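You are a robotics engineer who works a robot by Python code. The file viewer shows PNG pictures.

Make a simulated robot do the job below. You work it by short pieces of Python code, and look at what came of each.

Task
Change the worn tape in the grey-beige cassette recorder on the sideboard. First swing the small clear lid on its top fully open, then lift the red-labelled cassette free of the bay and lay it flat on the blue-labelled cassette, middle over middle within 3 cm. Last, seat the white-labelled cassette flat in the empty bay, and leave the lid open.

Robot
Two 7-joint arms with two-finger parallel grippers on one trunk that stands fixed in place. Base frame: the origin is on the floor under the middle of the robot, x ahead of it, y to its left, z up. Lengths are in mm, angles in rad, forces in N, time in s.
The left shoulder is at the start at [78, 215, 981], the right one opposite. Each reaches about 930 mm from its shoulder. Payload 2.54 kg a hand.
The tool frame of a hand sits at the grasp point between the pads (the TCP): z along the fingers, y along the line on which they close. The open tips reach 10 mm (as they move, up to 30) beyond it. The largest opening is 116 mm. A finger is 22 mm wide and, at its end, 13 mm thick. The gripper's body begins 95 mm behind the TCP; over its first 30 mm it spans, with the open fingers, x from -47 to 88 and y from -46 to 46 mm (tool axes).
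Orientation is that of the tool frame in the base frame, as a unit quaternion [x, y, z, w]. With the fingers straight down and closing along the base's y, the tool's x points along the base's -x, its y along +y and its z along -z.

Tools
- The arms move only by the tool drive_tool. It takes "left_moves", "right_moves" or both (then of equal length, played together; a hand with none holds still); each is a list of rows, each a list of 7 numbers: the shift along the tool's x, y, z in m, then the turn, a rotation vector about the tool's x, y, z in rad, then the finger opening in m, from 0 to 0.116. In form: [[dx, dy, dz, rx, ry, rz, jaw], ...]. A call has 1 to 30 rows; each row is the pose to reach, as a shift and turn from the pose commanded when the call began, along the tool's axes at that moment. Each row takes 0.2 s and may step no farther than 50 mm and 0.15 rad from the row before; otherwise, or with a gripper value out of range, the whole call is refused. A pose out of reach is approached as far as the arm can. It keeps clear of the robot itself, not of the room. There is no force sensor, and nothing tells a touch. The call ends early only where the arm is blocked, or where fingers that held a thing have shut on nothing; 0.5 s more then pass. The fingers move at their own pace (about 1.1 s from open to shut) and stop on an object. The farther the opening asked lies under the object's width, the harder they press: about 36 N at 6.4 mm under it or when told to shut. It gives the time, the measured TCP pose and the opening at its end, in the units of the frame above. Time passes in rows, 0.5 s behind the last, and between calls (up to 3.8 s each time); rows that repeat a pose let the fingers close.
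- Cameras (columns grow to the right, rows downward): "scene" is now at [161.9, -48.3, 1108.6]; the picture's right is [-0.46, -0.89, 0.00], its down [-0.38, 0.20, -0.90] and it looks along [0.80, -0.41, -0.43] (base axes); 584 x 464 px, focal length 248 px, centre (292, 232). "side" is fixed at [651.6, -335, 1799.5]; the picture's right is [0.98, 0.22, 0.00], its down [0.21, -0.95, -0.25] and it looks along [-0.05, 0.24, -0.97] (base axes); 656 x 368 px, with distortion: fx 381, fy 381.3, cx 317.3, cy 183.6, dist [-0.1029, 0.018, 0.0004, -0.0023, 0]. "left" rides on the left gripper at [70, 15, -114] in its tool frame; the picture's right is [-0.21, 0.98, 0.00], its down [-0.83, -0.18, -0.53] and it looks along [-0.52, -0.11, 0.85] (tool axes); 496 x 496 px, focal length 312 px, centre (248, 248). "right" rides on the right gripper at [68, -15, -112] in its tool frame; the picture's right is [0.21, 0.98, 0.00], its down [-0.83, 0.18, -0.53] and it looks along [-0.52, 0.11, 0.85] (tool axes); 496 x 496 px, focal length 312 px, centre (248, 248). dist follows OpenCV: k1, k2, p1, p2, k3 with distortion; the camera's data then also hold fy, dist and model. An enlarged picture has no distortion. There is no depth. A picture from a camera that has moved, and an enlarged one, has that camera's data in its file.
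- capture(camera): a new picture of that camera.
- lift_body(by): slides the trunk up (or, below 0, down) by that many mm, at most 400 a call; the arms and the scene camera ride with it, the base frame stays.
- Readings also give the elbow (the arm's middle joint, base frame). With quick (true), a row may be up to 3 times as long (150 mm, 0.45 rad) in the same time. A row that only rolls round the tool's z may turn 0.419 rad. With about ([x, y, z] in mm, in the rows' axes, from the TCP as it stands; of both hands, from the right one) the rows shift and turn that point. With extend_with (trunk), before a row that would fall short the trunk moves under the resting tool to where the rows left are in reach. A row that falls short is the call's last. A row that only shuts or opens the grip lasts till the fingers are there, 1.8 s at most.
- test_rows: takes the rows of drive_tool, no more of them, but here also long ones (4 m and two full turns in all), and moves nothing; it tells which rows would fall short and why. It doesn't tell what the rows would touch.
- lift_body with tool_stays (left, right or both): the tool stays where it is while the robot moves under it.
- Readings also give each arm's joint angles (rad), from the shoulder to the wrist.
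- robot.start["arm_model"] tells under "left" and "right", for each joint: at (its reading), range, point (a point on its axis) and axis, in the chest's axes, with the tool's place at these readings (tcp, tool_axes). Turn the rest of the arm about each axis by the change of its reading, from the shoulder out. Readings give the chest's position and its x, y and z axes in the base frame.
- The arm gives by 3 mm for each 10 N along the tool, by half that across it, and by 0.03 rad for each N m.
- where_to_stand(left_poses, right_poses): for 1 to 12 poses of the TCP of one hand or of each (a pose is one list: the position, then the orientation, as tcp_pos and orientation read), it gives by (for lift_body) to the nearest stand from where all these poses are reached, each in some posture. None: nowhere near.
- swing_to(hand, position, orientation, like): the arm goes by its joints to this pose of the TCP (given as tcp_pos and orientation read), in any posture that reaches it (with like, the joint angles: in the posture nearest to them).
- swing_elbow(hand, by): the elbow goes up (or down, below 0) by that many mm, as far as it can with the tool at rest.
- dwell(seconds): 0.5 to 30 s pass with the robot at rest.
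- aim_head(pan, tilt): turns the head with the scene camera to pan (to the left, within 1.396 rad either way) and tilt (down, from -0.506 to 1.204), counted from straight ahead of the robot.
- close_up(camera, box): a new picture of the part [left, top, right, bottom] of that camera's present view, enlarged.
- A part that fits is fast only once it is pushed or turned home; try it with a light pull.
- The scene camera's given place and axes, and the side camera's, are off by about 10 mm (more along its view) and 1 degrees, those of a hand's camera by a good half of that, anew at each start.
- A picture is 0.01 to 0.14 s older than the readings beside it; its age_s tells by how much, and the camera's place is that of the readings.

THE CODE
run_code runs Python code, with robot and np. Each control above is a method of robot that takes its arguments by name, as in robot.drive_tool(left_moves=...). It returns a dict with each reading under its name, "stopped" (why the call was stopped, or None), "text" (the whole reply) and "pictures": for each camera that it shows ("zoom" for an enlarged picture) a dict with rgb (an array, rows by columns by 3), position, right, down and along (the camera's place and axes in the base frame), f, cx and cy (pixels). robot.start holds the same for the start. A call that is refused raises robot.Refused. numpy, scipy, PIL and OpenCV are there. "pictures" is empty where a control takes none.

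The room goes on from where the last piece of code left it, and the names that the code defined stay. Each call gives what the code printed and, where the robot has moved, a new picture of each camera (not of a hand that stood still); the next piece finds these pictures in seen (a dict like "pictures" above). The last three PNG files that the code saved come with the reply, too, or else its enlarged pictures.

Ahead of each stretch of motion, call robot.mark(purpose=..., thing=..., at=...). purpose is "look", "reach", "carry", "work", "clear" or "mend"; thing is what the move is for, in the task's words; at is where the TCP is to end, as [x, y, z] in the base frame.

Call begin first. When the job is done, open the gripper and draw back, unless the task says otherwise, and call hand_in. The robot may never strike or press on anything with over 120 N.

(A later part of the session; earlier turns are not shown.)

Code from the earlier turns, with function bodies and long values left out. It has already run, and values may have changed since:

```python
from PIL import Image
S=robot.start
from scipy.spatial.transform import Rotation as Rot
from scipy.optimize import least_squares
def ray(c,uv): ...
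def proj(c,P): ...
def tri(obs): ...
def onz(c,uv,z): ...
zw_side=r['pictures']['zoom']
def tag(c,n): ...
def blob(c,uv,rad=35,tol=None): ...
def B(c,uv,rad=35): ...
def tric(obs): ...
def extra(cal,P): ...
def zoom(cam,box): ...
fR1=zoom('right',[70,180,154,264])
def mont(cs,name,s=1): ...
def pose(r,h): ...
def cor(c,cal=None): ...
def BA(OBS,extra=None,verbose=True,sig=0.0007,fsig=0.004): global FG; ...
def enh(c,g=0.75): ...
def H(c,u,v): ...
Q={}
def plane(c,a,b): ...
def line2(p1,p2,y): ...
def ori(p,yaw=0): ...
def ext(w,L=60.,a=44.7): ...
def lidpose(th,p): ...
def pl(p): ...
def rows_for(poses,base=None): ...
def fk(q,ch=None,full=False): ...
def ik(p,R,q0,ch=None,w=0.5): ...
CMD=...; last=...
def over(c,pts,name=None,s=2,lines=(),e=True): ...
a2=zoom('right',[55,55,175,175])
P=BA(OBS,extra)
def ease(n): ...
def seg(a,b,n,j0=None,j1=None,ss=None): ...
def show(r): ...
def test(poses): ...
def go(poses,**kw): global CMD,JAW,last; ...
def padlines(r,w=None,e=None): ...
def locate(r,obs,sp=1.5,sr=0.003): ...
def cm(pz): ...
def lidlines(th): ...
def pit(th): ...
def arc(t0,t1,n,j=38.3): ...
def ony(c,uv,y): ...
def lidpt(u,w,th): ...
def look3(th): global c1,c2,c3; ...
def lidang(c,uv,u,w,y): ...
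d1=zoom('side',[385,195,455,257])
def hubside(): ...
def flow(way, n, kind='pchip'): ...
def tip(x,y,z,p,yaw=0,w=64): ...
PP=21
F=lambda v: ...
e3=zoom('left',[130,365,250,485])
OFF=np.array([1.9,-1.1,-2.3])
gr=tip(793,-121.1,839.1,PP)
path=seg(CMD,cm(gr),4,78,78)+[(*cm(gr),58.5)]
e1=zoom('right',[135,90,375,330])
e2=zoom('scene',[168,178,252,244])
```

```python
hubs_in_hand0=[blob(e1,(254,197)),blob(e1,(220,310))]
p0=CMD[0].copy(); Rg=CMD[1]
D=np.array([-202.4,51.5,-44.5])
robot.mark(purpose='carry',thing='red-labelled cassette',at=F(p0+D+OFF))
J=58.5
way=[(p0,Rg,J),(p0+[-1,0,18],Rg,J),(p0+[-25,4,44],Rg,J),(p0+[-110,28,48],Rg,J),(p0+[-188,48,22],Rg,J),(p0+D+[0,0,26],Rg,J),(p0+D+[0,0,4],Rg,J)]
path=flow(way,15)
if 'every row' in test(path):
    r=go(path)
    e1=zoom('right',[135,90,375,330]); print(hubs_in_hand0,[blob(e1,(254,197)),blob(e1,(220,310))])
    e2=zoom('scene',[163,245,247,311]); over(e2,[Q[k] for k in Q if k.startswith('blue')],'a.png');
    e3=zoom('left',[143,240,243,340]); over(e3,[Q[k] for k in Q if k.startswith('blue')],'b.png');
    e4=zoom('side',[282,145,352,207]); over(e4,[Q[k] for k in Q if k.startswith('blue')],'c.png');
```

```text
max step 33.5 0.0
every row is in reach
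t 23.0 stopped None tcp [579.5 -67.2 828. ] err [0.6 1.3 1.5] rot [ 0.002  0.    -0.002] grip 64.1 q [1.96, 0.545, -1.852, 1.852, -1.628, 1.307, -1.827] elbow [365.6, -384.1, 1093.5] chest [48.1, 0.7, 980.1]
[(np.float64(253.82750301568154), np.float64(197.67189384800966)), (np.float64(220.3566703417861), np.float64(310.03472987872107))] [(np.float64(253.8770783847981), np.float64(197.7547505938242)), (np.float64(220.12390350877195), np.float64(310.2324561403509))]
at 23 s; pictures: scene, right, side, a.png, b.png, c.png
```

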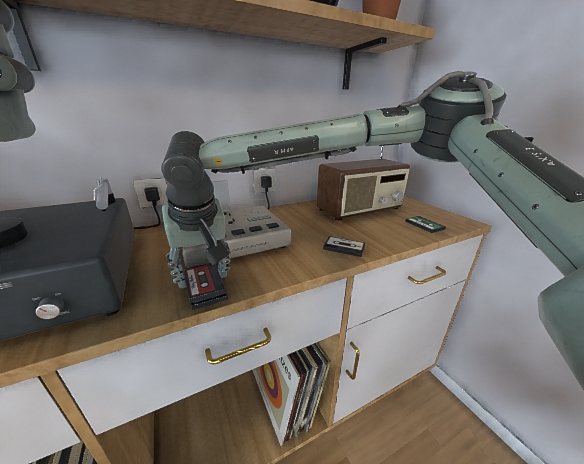

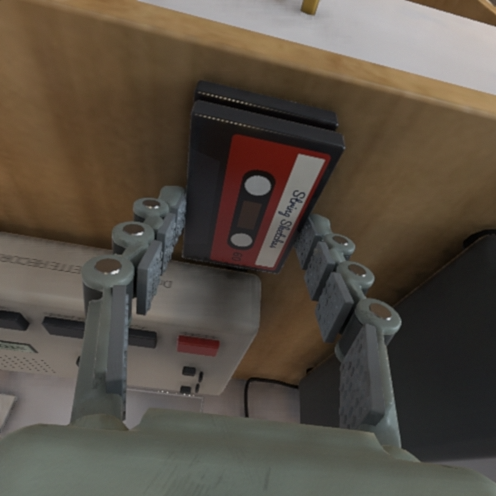

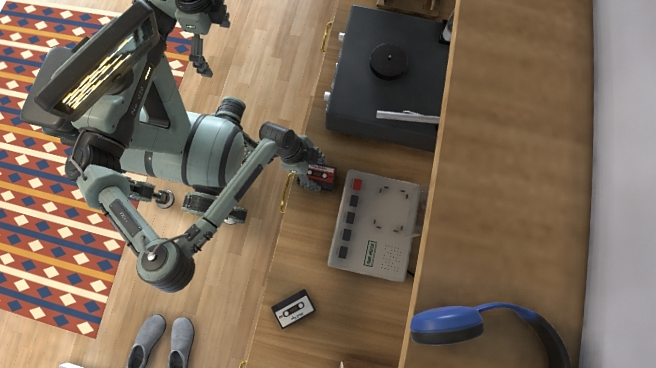

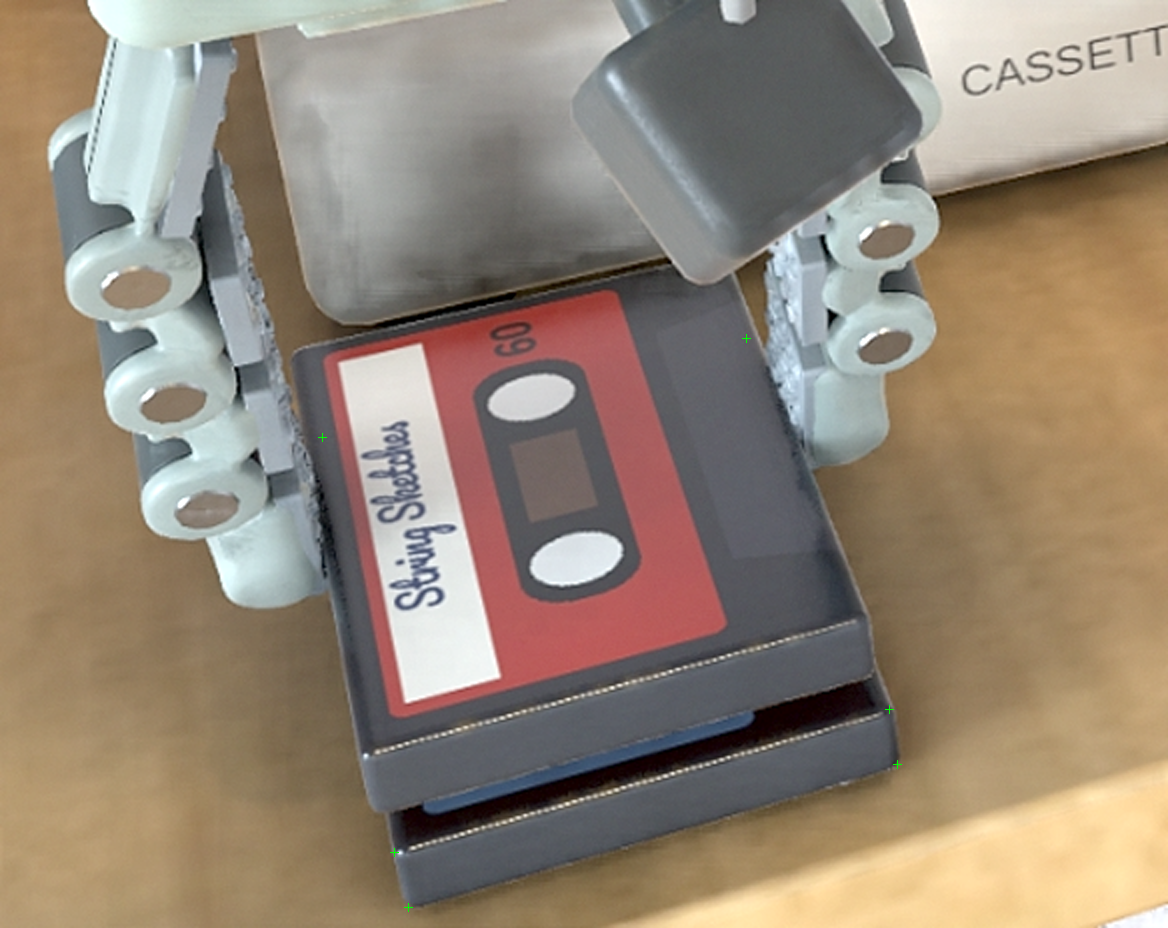

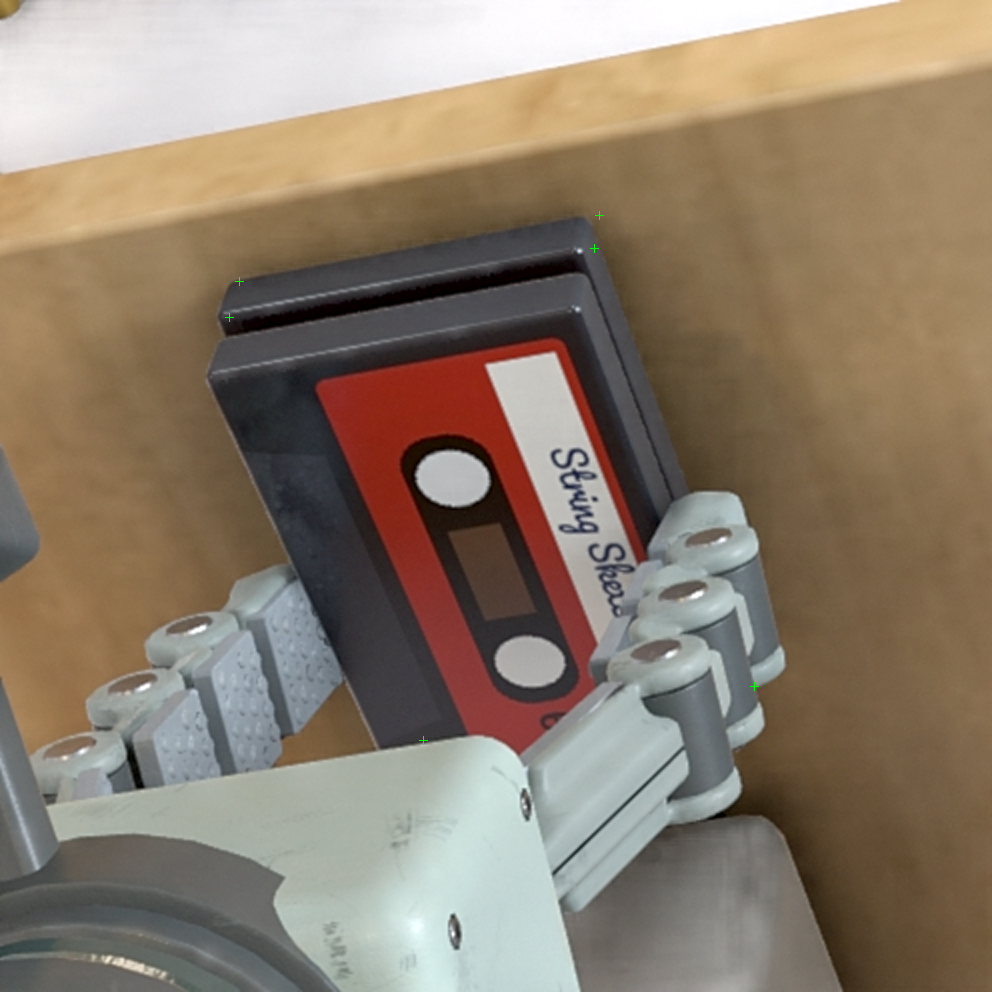

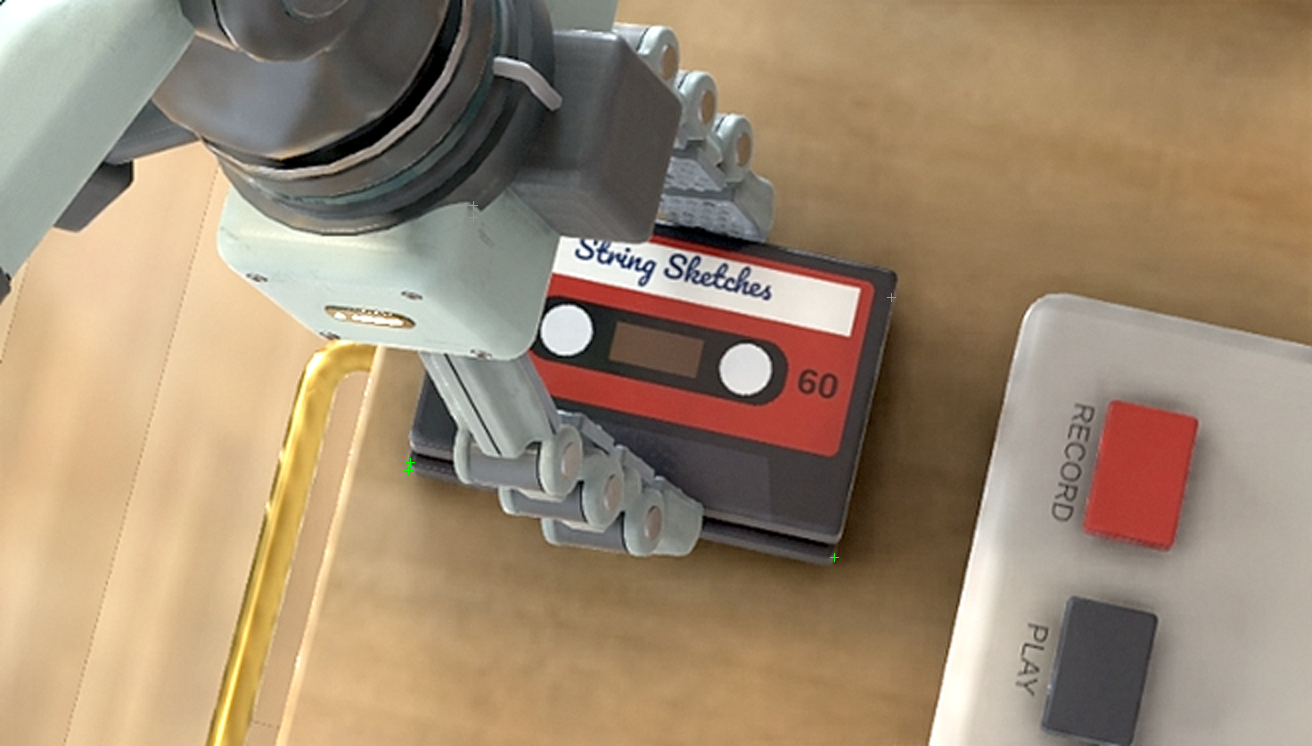

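```python
hf,_=tric([B(e2,(288,279)),B(e4,(283,165),22)]); hb,_=tric([B(e2,(266,198.5)),B(e4,(372.5,184.5),22)])
print(hf-P['b_hub_front'],hb-P['b_hub_back'])
wc=(Q['w1']+Q['w2']+Q['w3']+Q['w4'])/4; dv=P['w_hub_back']-P['w_hub_front']; wang=np.degrees(np.arctan2(dv[1],dv[0])); print(wc,wang,(P['w_hub_back']+P['w_hub_front'])/2)
zw2=zoom('side',[258,278,328,340]); print(blob(zw2,(375,163)),blob(zw_side,(375,163)))
WY=wang-90; fw=np.array([np.cos(np.radians(WY)),np.sin(np.radians(WY)),0])
wt=wc+3*fw
pdown=CMD[0]+[0,0,-5]
def towhite(pd):
    hov=cm(tip(wt[0],wt[1],800,PP,WY,100.4))
    way=[(pd,Rg,80),(pd+[0,0,22],Rg,90),(pd+[-2,-40,48],ori(PP,-4),105),(pd+[4,-180,52],ori(PP,-26),116),(hov[0]+[-2,28,36],ori(PP,WY+2),116),(hov[0]+[0,0,14],hov[1],116),(*hov,116)]
    return flow(way,15)
path=towhite(pdown); test(path);
```

```text
[ 0.983  1.66  15.439] [ 1.011  1.732 15.475]
[ 601.636 -426.916  788.703] 41.87114600041075 [ 602.607 -428.251  788.888]
(np.float64(374.0883333333333), np.float64(163.20166666666665)) (np.float64(374.0883333333333), np.float64(163.20166666666665))
max step 41.9 0.12
every row is in reach
at 23 s; pictures: scene, side, 112_zoom.png
```

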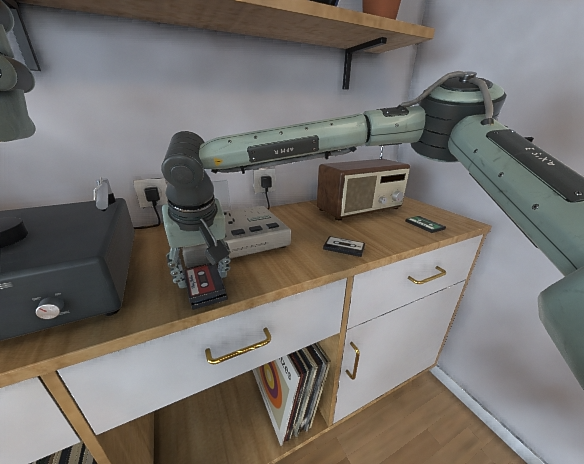

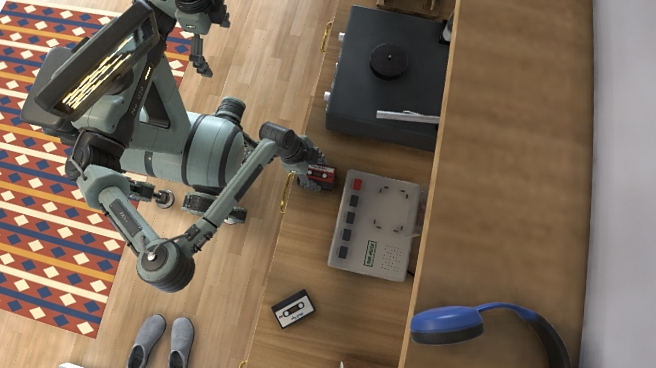

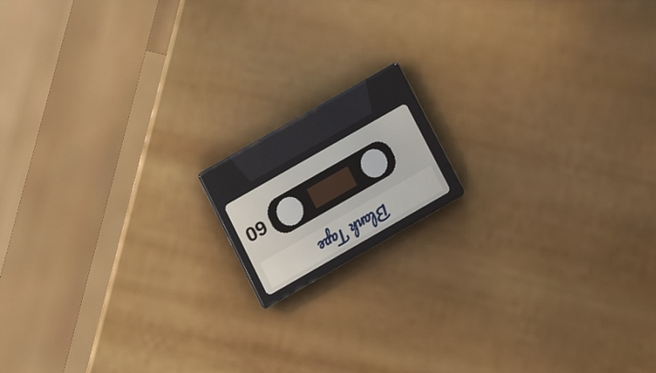

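```python
pdown=CMD[0]+[-0.8,-1.4,-4.6]
r=go(seg(CMD,(pdown,Rg),2,J,J))
robot.mark(purpose='clear',thing='red-labelled cassette',at=F(pdown+[0,0,22]))
r=go([(*CMD,80)])
OFF=np.array([2.0,0.0,-2.0])
gw=tip(wt[0],wt[1],783.4,PP,WY,100.4)
robot.mark(purpose='reach',thing='white-labelled cassette',at=F(gw[0]))
r=go(towhite(pdown))
W=[Q[k] for k in ('w1','w2','w3','w4')]+[P['w_hub_back'],P['w_hub_front']]
f1=zoom('right',[110,80,390,360]); over(f1,W,'a.png',lines=padlines(last))
f2=zoom('scene',[163,245,247,311]); over(f2,[Q[k] for k in Q if k.startswith('blue')],'b.png');
f3=zoom('side',[360,175,430,237]); over(f3,[P[k] for k in P if k.startswith('peg')],'c.png',lines=lidlines(94.5));
```

```text
t 23.7 stopped None tcp [578.8 -70.3 822.5] err [ 0.7 -0.4  0.6] rot [ 0.002  0.    -0.002] grip 64.1 q [1.953, 0.552, -1.855, 1.859, -1.639, 1.302, -1.822] elbow [367.7, -380.1, 1090.9] chest [48.1, 0.7, 980.1]
t 24.4 stopped None tcp [578.6 -70.3 822.5] err [ 0.5 -0.4  0.6] rot [ 0.    -0.002 -0.002] grip 79.9 q [1.953, 0.552, -1.855, 1.859, -1.639, 1.302, -1.824] elbow [367.7, -380.1, 1090.9] chest [48.1, 0.7, 980.1]
max step 41.8 0.12
t 27.9 stopped None tcp [ 598.  -423.   818.3] err [ 0.6  1.4 -0.2] rot [-0.003 -0.002  0.002] grip 112.9 q [2.032, 1.096, -2.016, 1.686, -1.735, 1.454, -1.735] elbow [237.8, -517.3, 1052.7] chest [48.8, 0.3, 982.5]
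at 28 s; pictures: scene, right, side, a.png, b.png, c.png
```

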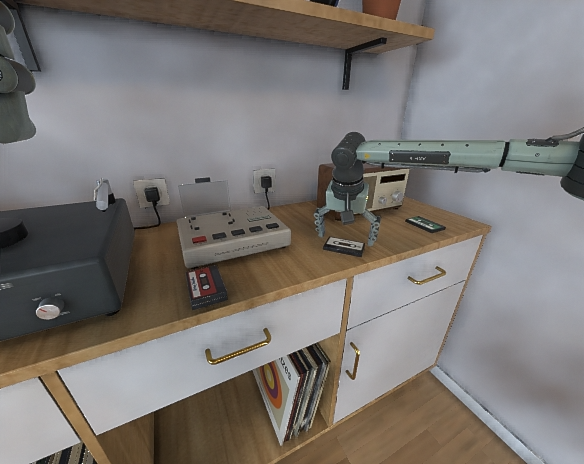

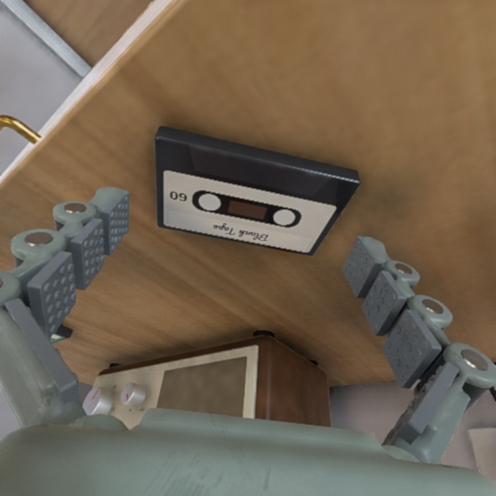

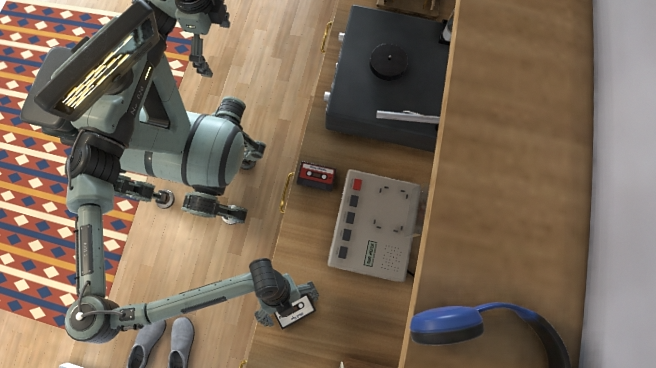

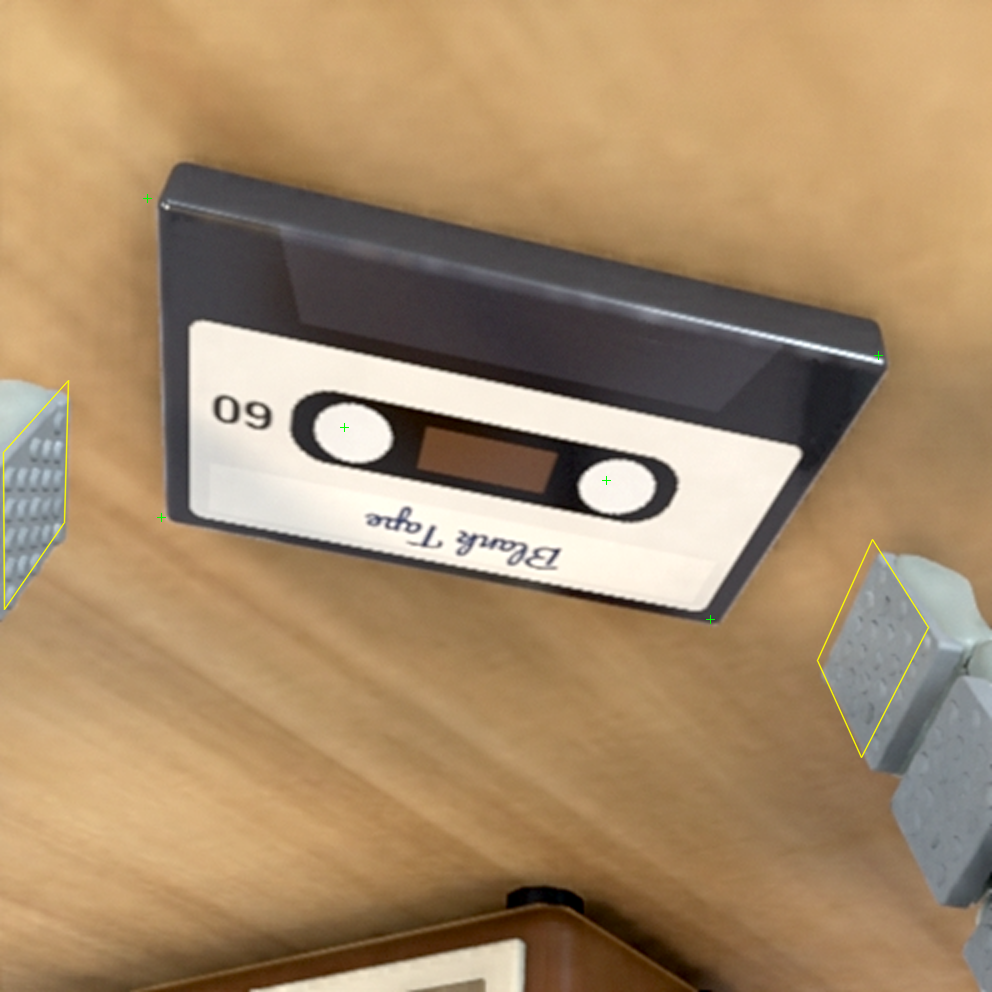

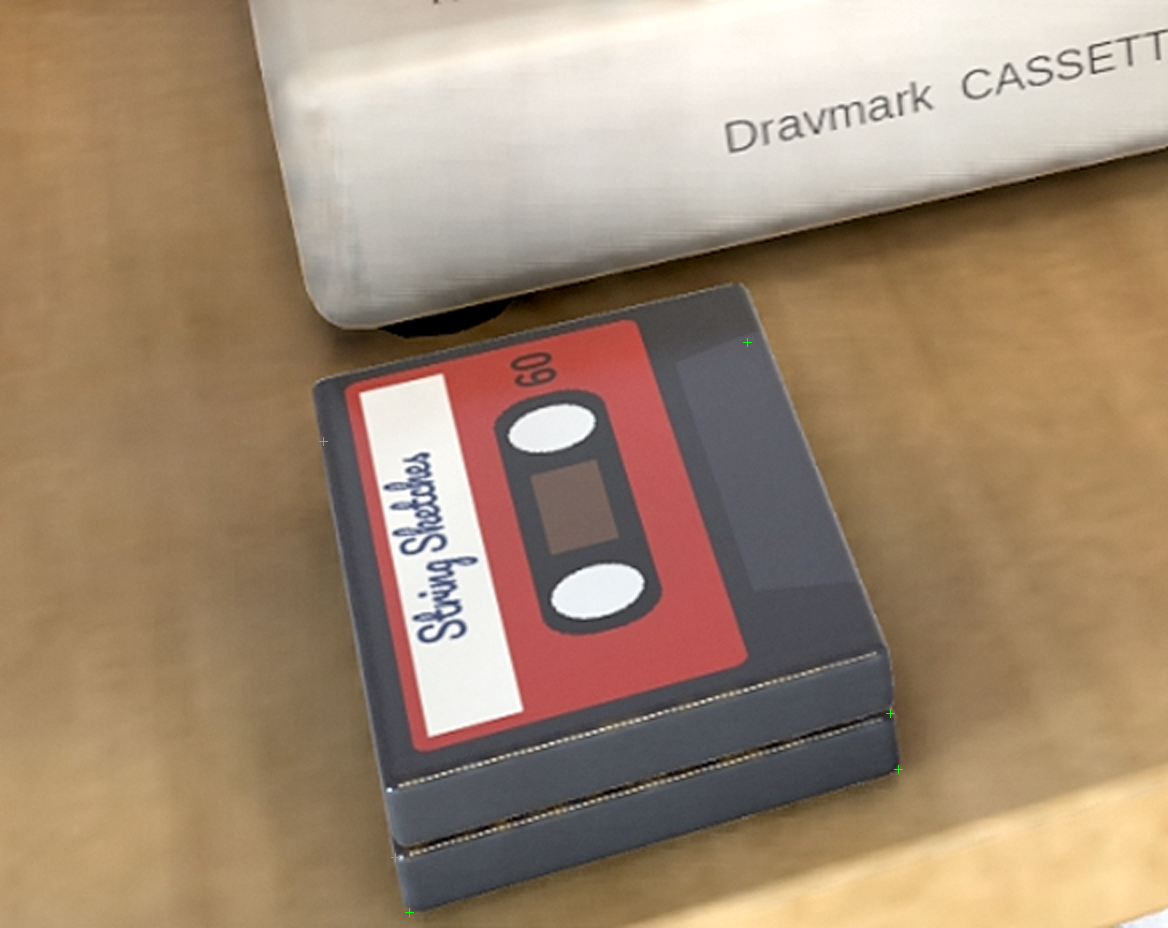

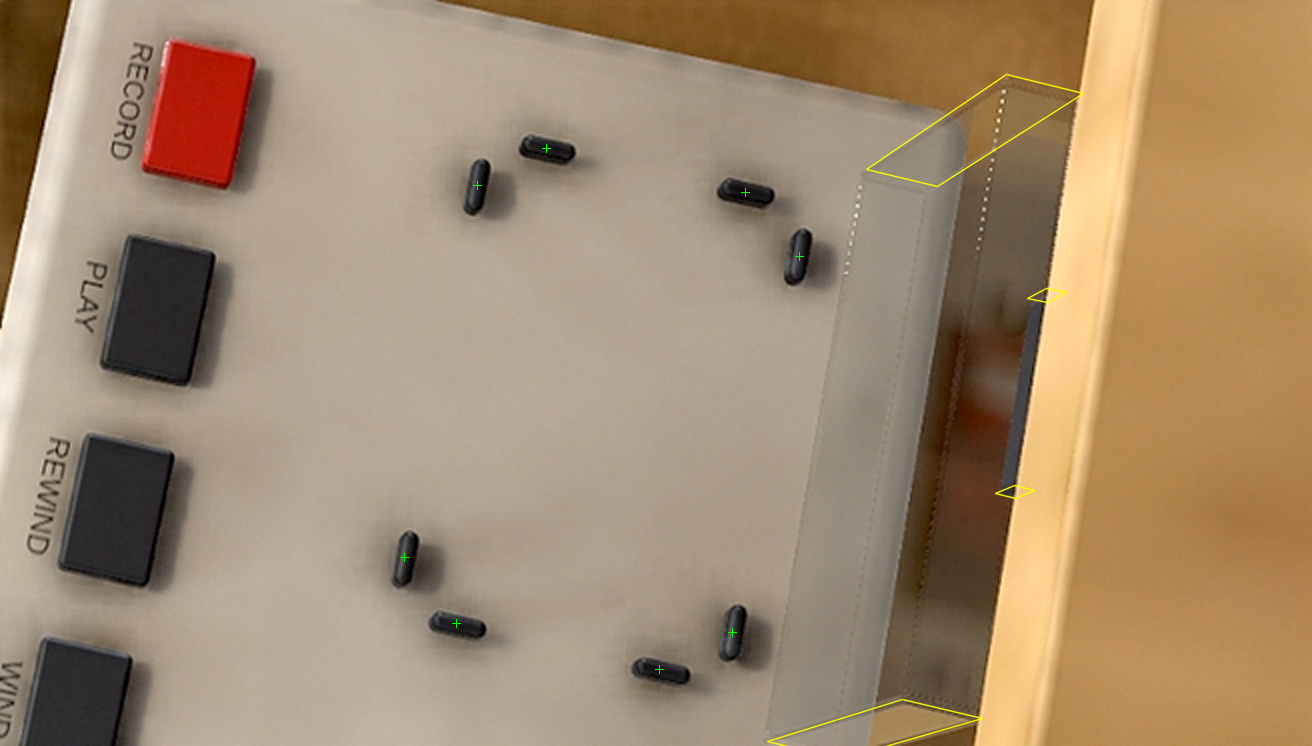

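```python
def camT(c): return np.array(c['position']),Rot.from_matrix(np.stack([c['right'],c['down'],c['along']],1))
pc,Rc=camT(fR1); ph,Rh=pose(S,'right'); MT=(Rh.inv().apply(pc-ph),Rh.inv()*Rc); print(MT[0],MT[1].as_matrix())
def hand_from_cam(c):
    pc,Rc=camT(c); Rh=Rc*MT[1].inv(); return {'right_tcp_pos':pc-Rh.apply(MT[0]),'right_orientation':Rh.as_quat(),'right_grip_width':last['right_grip_width']}
hr=hand_from_cam(f1); print(hr,last['right_tcp_pos'])
act=locate(hr,[(B(f1,(176.5,216.5),24),P['w_hub_front']),(B(f1,(308.5,243),24),P['w_hub_back']),(H(f1,158,204),Q['w1']),(H(f1,889,363),Q['w2']),(H(f1,717,626),Q['w3']),(H(f1,167,520),Q['w4'])],sp=2)
g1=zoom('right',[70,180,154,264]); g2=zoom('right',[325,228,409,312])
Image.fromarray(np.hstack([over(g,[],None,1,padlines(hand_from_cam(g))) for g in (g1,g2)])).save('a.png')
g3=zoom('scene',[305,205,389,271]); over(g3,W,'b.png',lines=padlines({'right_tcp_pos':act[0],'right_orientation':act[1].as_quat(),'right_grip_width':113}));
```

```text
[  68.646  -16.638 -110.638] [[ 0.215 -0.825 -0.522]
 [ 0.977  0.182  0.115]
 [-0.    -0.535  0.845]]
{'right_tcp_pos': array([ 598.554, -422.57 ,  820.699]), 'right_orientation': array([ 0.4  ,  0.898, -0.075,  0.166]), 'right_grip_width': 112.9} [598.0, -423.0, 818.3]
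vs reading [-0.98 -0.99 -0.9 ] [-0.001  0.001  0.003] res [0.1 0.3 0.  0.  0.2 0.4]
vs cmd [0.17 0.87 1.28] [-0.002  0.002  0.006]
at 28 s; pictures: a.png, b.png
```

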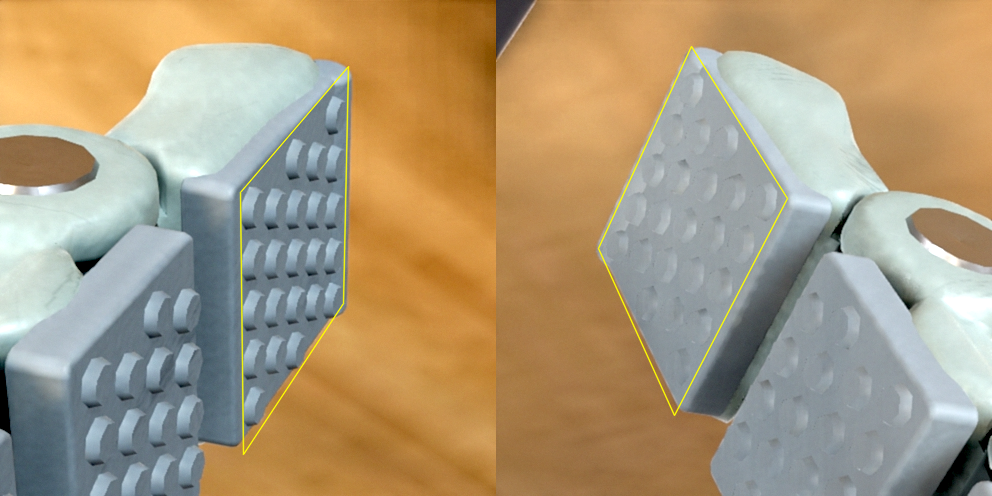

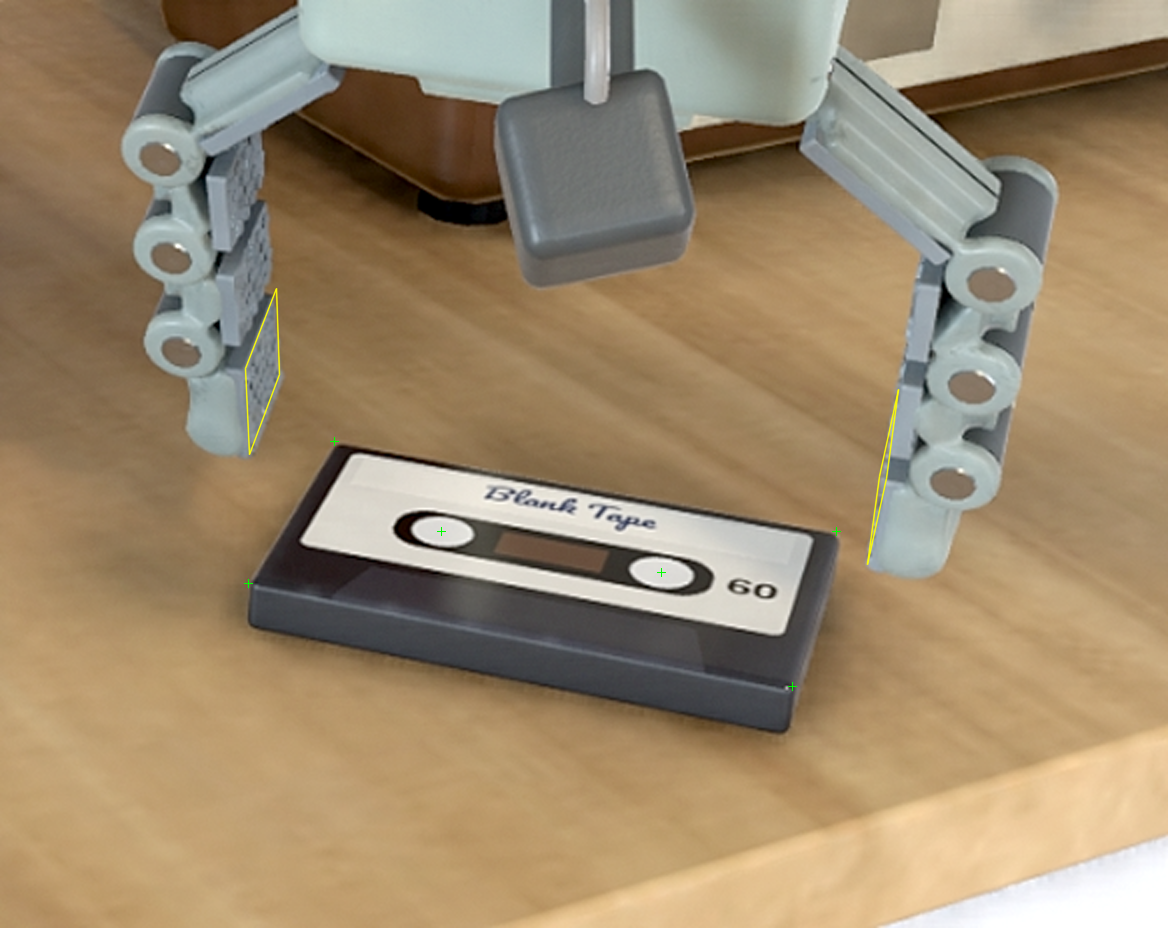

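```python
OFF=np.array([0.2,0.9,0.8])
gw=tip(wt[0],wt[1],783.5,PP,WY-0.3,100.4)
r=go(seg(CMD,cm(gw),3,116,116)+[(*cm(gw),95)])
J=95
h1=zoom('right',[110,100,390,380]); over(h1,W,'a.png',lines=padlines(hand_from_cam(h1)))
h2=zoom('scene',[305,205,389,271]); over(h2,W,'b.png');
```

```text
t 30.1 stopped None tcp [ 598.  -424.   802.5] err [-1.2  1.3  3.3] rot [-0.001 -0.002 -0.002] grip 100.2 q [1.997, 1.096, -2.023, 1.688, -1.756, 1.422, -1.712] elbow [242.8, -518.1, 1045.9] chest [48.6, 0.4, 982.5]
at 30 s; pictures: scene, right, side, a.png, b.png
```

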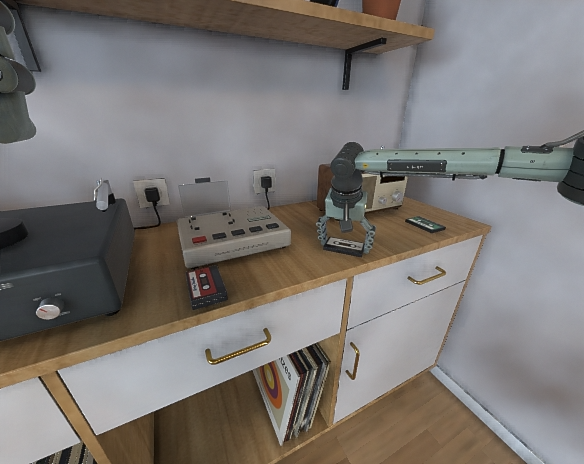

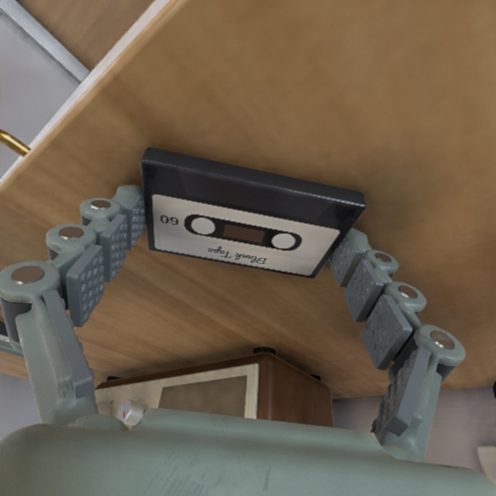

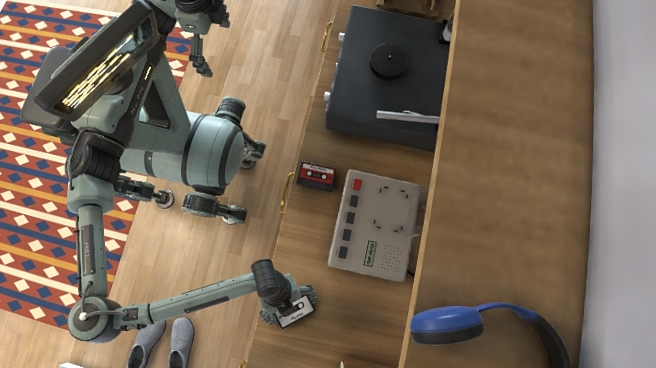

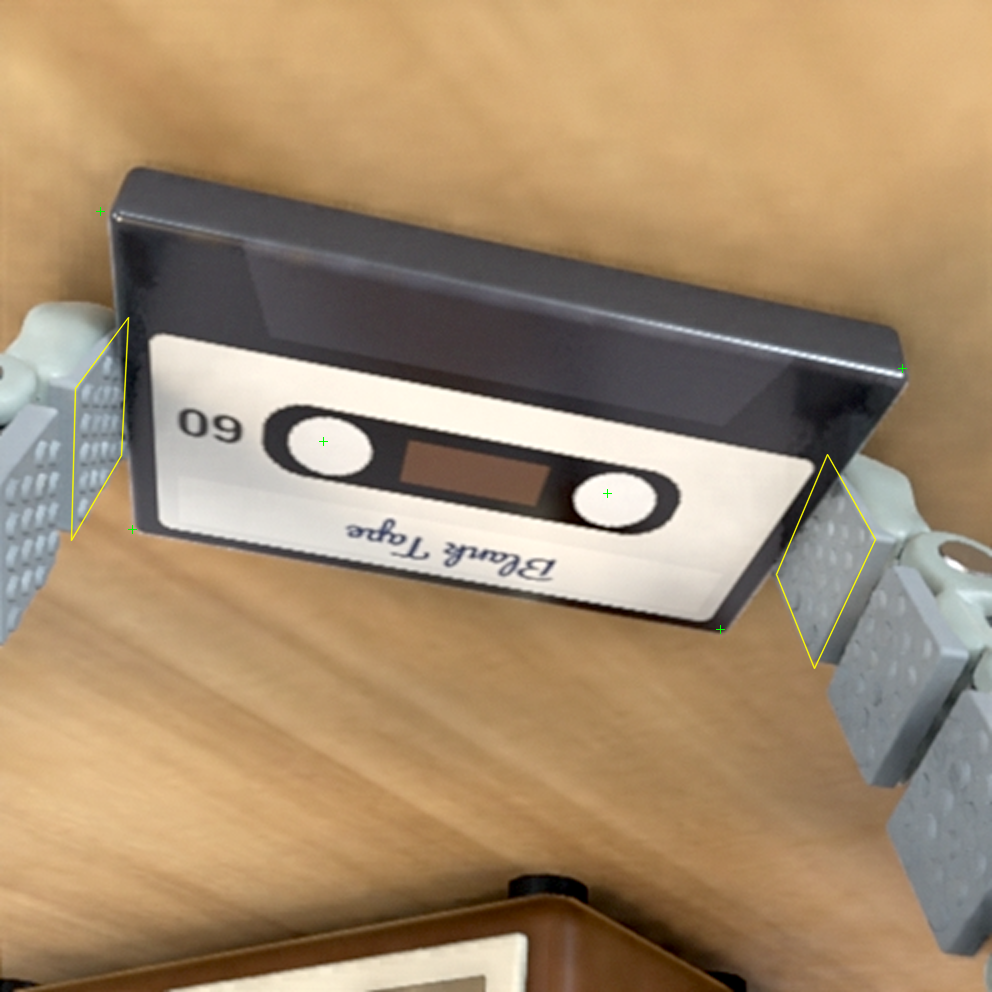

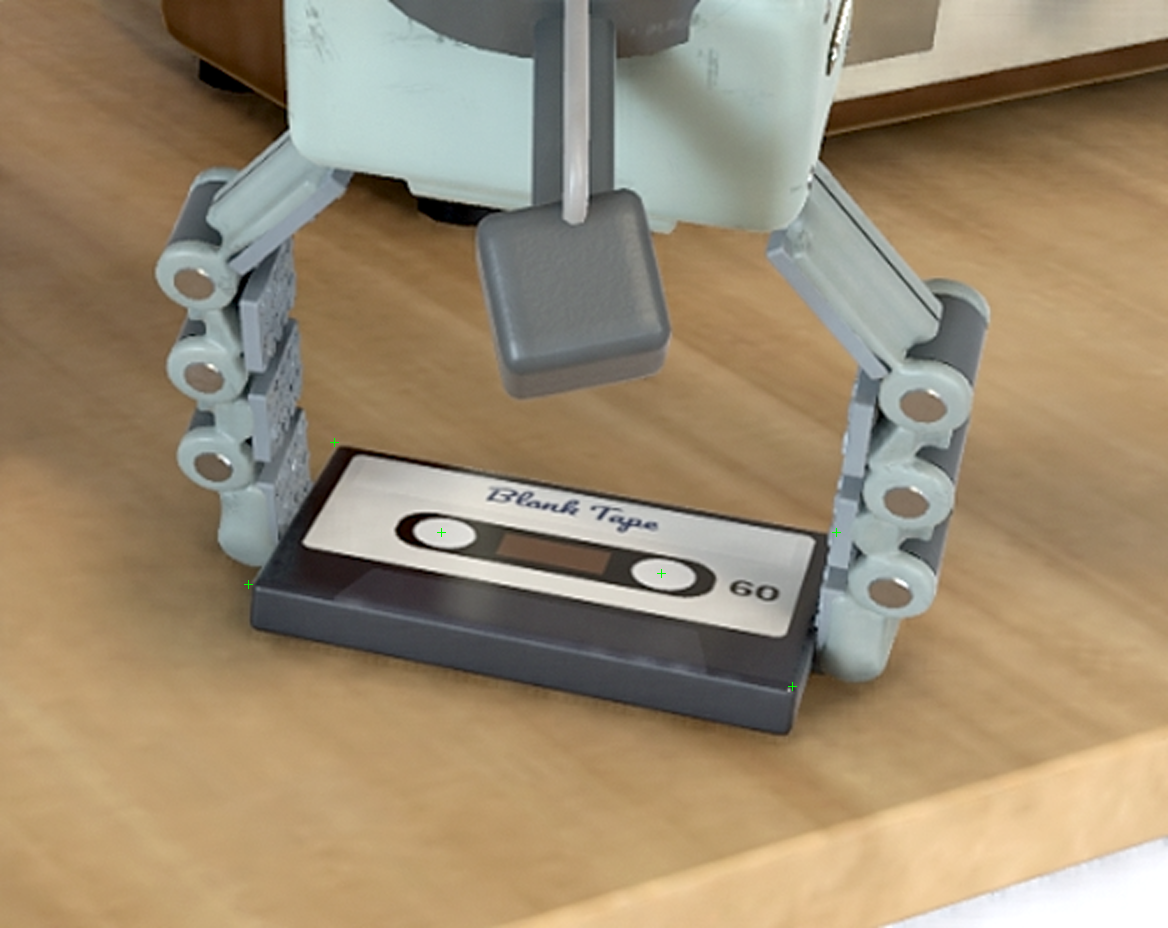

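```python
hub0=[blob(h1,(165,223.5),24),blob(h1,(307.5,249),24)]
BAY=np.mean([P[k] for k in P if k.startswith('peg')],0); print(BAY)
OFF=np.array([1.2,-0.3,-1.0])
fin=tip(BAY[0]+3,BAY[1],839.1,PP,0,100.4)
robot.mark(purpose='carry',thing='white-labelled cassette',at=F(fin[0]))
p0,Rw=CMD[0].copy(),CMD[1]
T=lambda x,y,z,yaw:(*cm(tip(x,y,z,PP,yaw,100.4)),J)
way=[(p0,Rw,J),(p0+[0,1,30],Rw,J),T(618,-402,868,-43),T(690,-272,894,-21),T(772,-150,888,-2),T(BAY[0]+2.5,BAY[1],870,0.1),T(BAY[0]+3,BAY[1],854,0.1)]
path=flow(way,19)
if 'every row' in test(path):
    r=go(path)
    h1=zoom('right',[110,100,390,380]); print(hub0,[blob(h1,(165,223.5),24),blob(h1,(307.5,249),24)])
    PG=[P[k] for k in P if k.startswith('peg')]
    over(h1,PG,'a.png')
    h2=zoom('scene',[168,178,252,244]); over(h2,PG,'b.png')
    h3=zoom('left',[135,345,245,455]); over(h3,PG,'c.png');
```

```text
[ 791.657 -124.875  837.411]
max step 38.1 0.097
every row is in reach
t 34.4 stopped None tcp [ 785.6 -124.5  871.6] err [-1.5  0.1  0.1] rot [-0.001 -0.002  0.002] grip 100.2 q [1.838, 0.288, -1.787, 0.894, -1.491, 1.318, -2.541] elbow [407.3, -296.4, 1065.8] chest [48.8, 0.3, 982.3]
[(np.float64(164.99462365591398), np.float64(223.21182795698925)), (np.float64(307.569330199765), np.float64(249.92538190364277))] [(np.float64(164.85448577680526), np.float64(223.1203501094092)), (np.float64(307.47387173396675), np.float64(249.84323040380048))]
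at 34 s; pictures: scene, right, side, a.png, b.png, c.png
```

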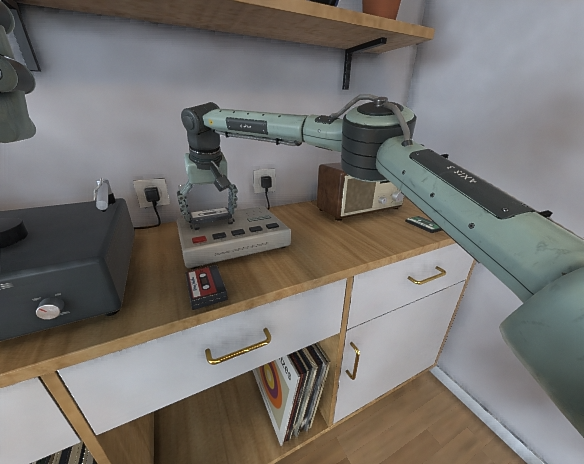

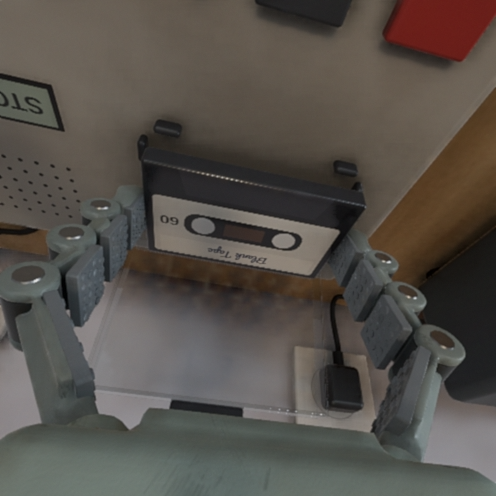

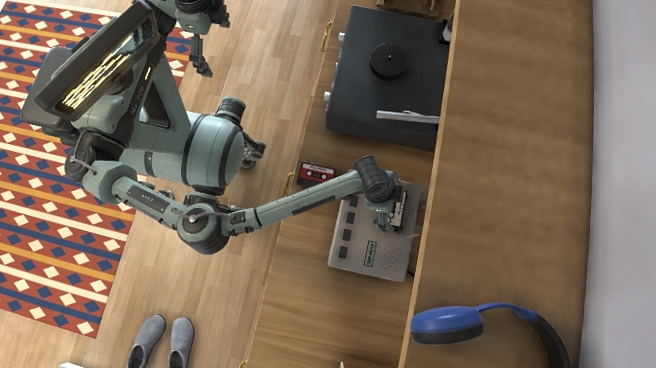

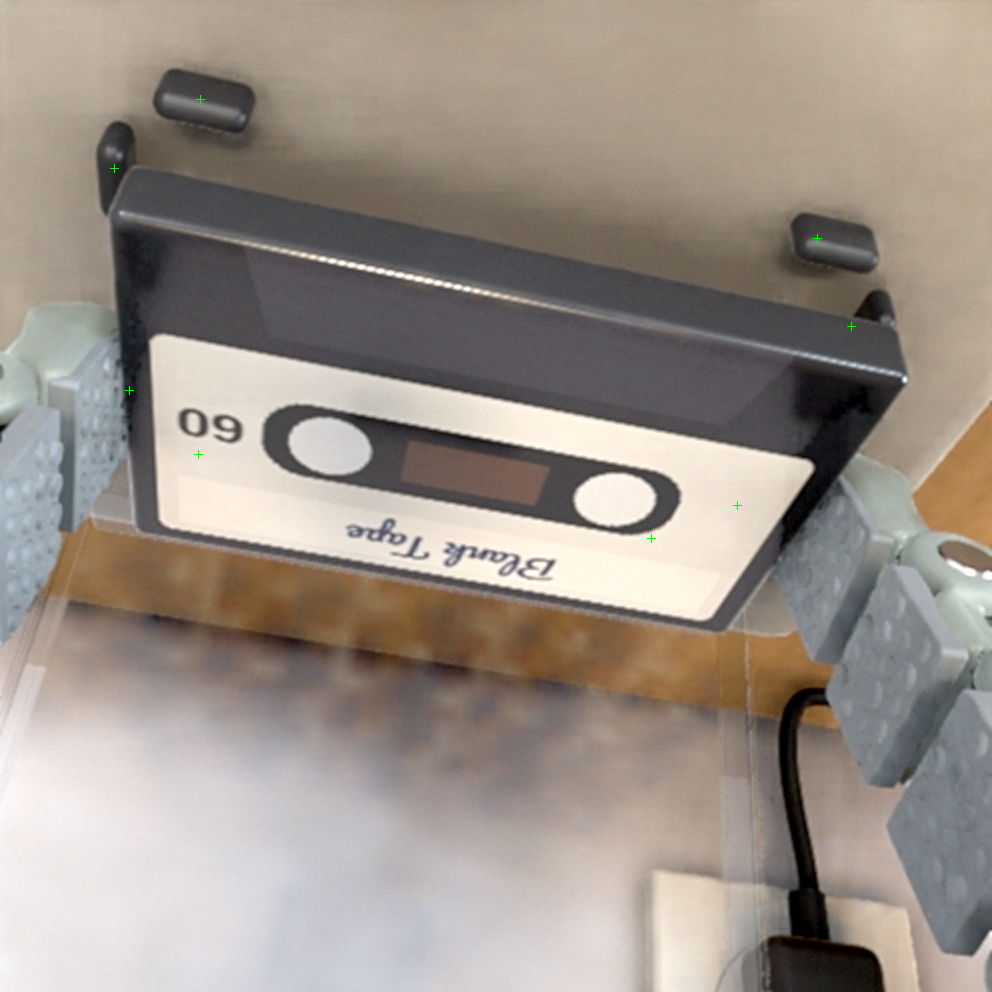

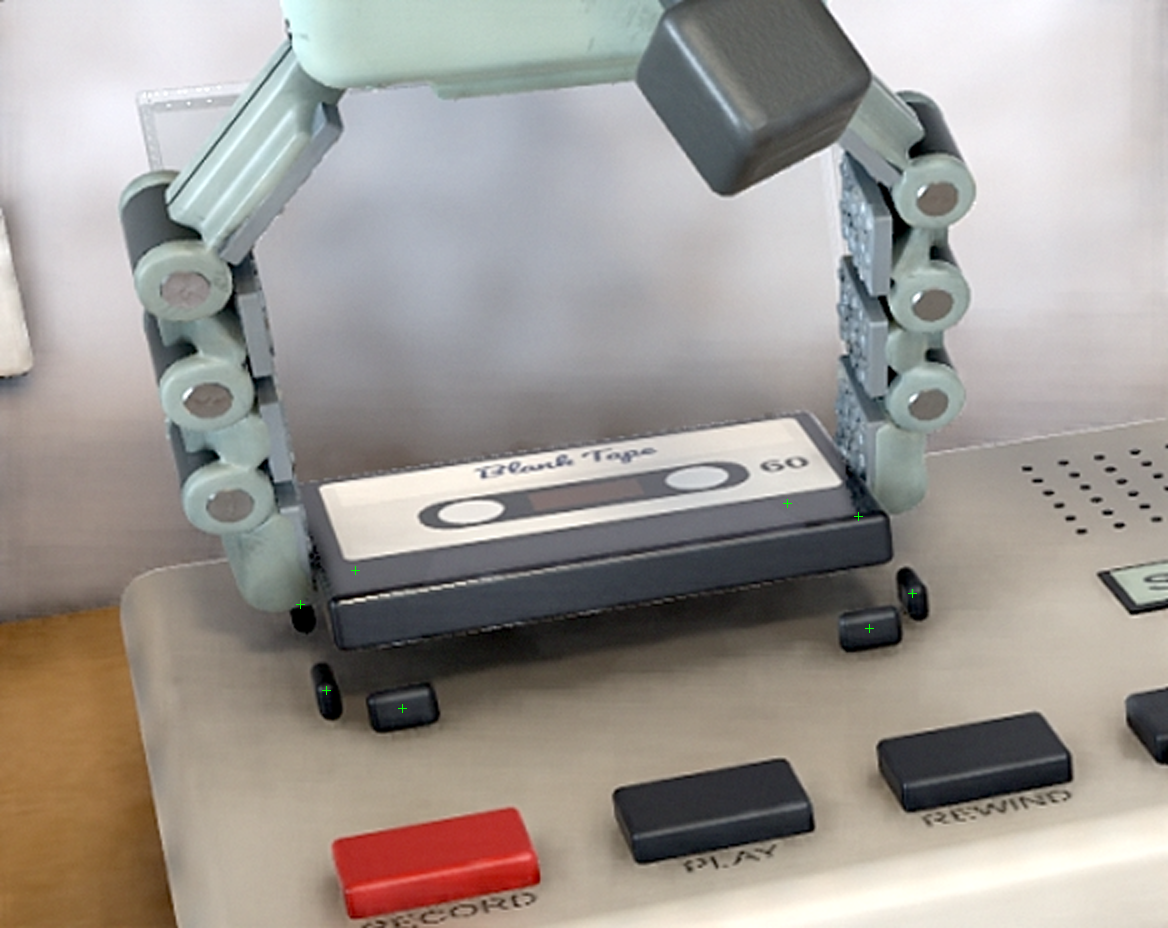

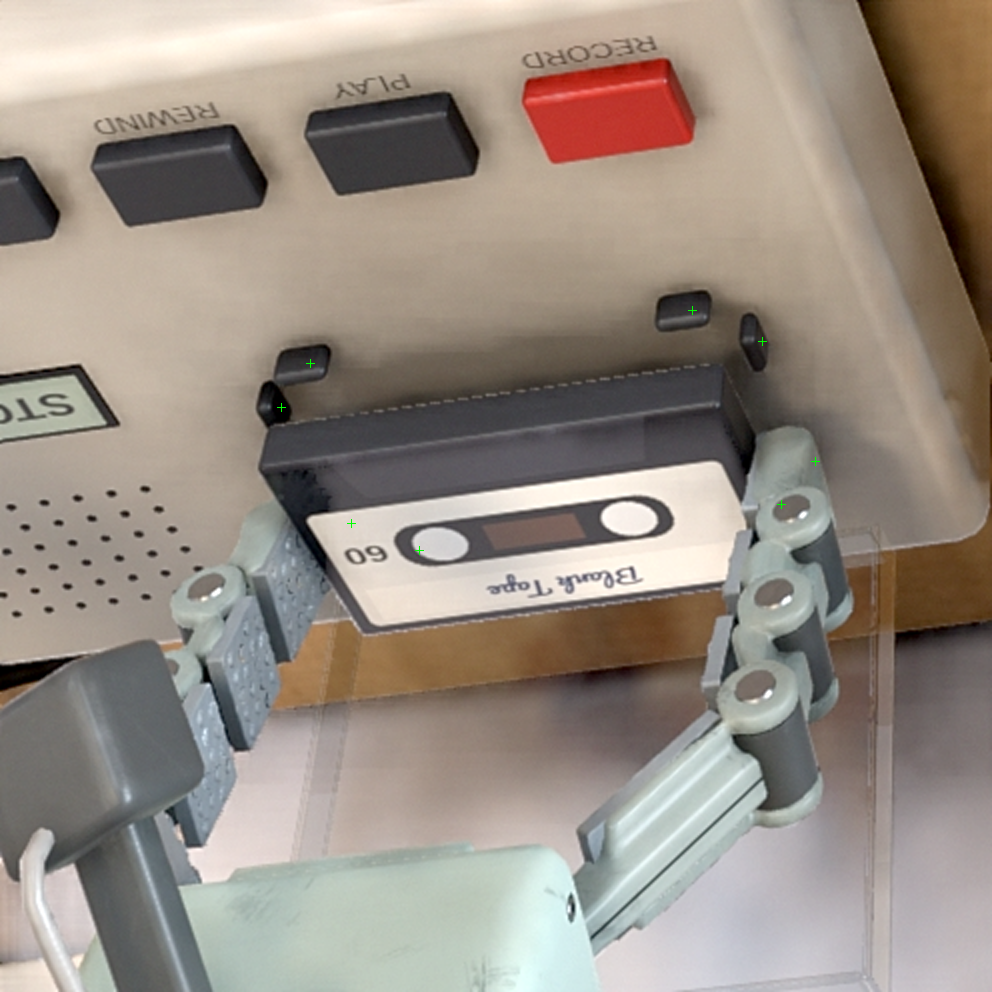

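```python
def realign(c,obs,sp=1.5,sr=0.003):
    cc=cor(c)
    def mk(x):
        d=dict(cc); dR=Rot.from_rotvec(x[3:]); d['position']=cc['position']+x[:3]
        for k in ('right','down','along'): d[k]=dR.apply(cc[k])
        return d
    def f(x):
        d=mk(x); res=list(x[:3]/sp)+list(x[3:]/sr)
        for uv,X in obs:
            o,dd=ray(d,np.array(uv)/2); v=X-o; res+=list((v-dd*(v@dd))/0.2)
        return res
    s=least_squares(f,np.zeros(6),x_scale=[1,1,1,.003,.003,.003]); print(c['cam'],s.x.round(4),(np.linalg.norm(s.fun[6:].reshape(-1,3),axis=1)*0.2).round(2)); return mk(s.x)
k1=realign(h1,[((205,100),P['peg_FR']),((835,243),P['peg_FL']),((116,169),P['peg_RF'])],sp=2.5)
k2=realign(h2,[((403,707.5),P['peg_FL']),((870,629),P['peg_FR']),((326,691),P['peg_LF']),((913,594),P['peg_RF'])])
k3=realign(h3,[((684,311),P['peg_FL']),((303,364.5),P['peg_FR']),((754,342),P['peg_LF'])])
hR=tri([(k1,blob(h1,(165,223.5),24)),(k2,(697/2,477/2)),(k3,blob(h3,(220,272),20))]); hL=tri([(k1,blob(h1,(307.5,249),24)),(k2,(471/2,511.5/2)),(k3,blob(h3,(315,259.5),20))])
print(hR,hL)
cFL=tri([(k1,(908/2,378/2)),(k2,(329/2,599/2)),(k3,(722/2,402/2))]); cFR=tri([(k1,(109/2,213/2)),(k2,(890/2,511/2)),(k3,(258/2,466/2))]); cBR=tri([(k1,(135/2,532/2)),(k2,(809/2,410/2)),(k3,(362/2,635/2))])
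print(cFL,cFR,cBR)
def caslines(c,yaw=0,h=11):
    R=Rot.from_euler('z',yaw,degrees=True)
    return [[c+R.apply([a*31.9,b*50.1,z]) for a,b in((1,1),(1,-1),(-1,-1),(-1,1),(1,1))] for z in (0,-h)]
cc=(hR[0]+hL[0])/2-[1.4,0,0]; dv=hL[0]-hR[0]; yw=-np.degrees(np.arctan2(dv[0],dv[1])); print('centre',cc,'vs bay',cc-BAY,'yaw',yw)
h4=zoom('side',[360,175,430,237]); over(h4,PG,'a.png',s=2,lines=caslines(cc,yw)); over(h4,[],'b.png',s=2);
```

```text
right [ 2.014 -1.088 -2.877 -0.001 -0.     0.001] [0.04 0.08 0.11]
scene [ 0.267 -0.007 -0.181 -0.001 -0.     0.001] [0.13 0.04 0.1  0.04]
left [-0.232  0.879  0.238  0.001 -0.     0.001] [0.08 0.08 0.04]
(array([ 791.464, -144.294,  859.514]), array([0.162, 0.085, 0.083])) (array([ 791.558, -102.591,  859.201]), array([0.106, 0.096, 0.061]))
(array([759.224, -73.77 , 858.044]), array([0.396, 0.835, 0.688])) (array([ 758.55 , -173.136,  859.075]), array([0.191, 0.658, 0.711])) (array([ 821.286, -172.515,  859.163]), array([0.202, 0.125, 0.08 ]))
centre [ 790.111 -123.443  859.358] vs bay [-1.546  1.432 21.947] yaw -0.12908571301633603
at 34 s; pictures: a.png, b.png
```

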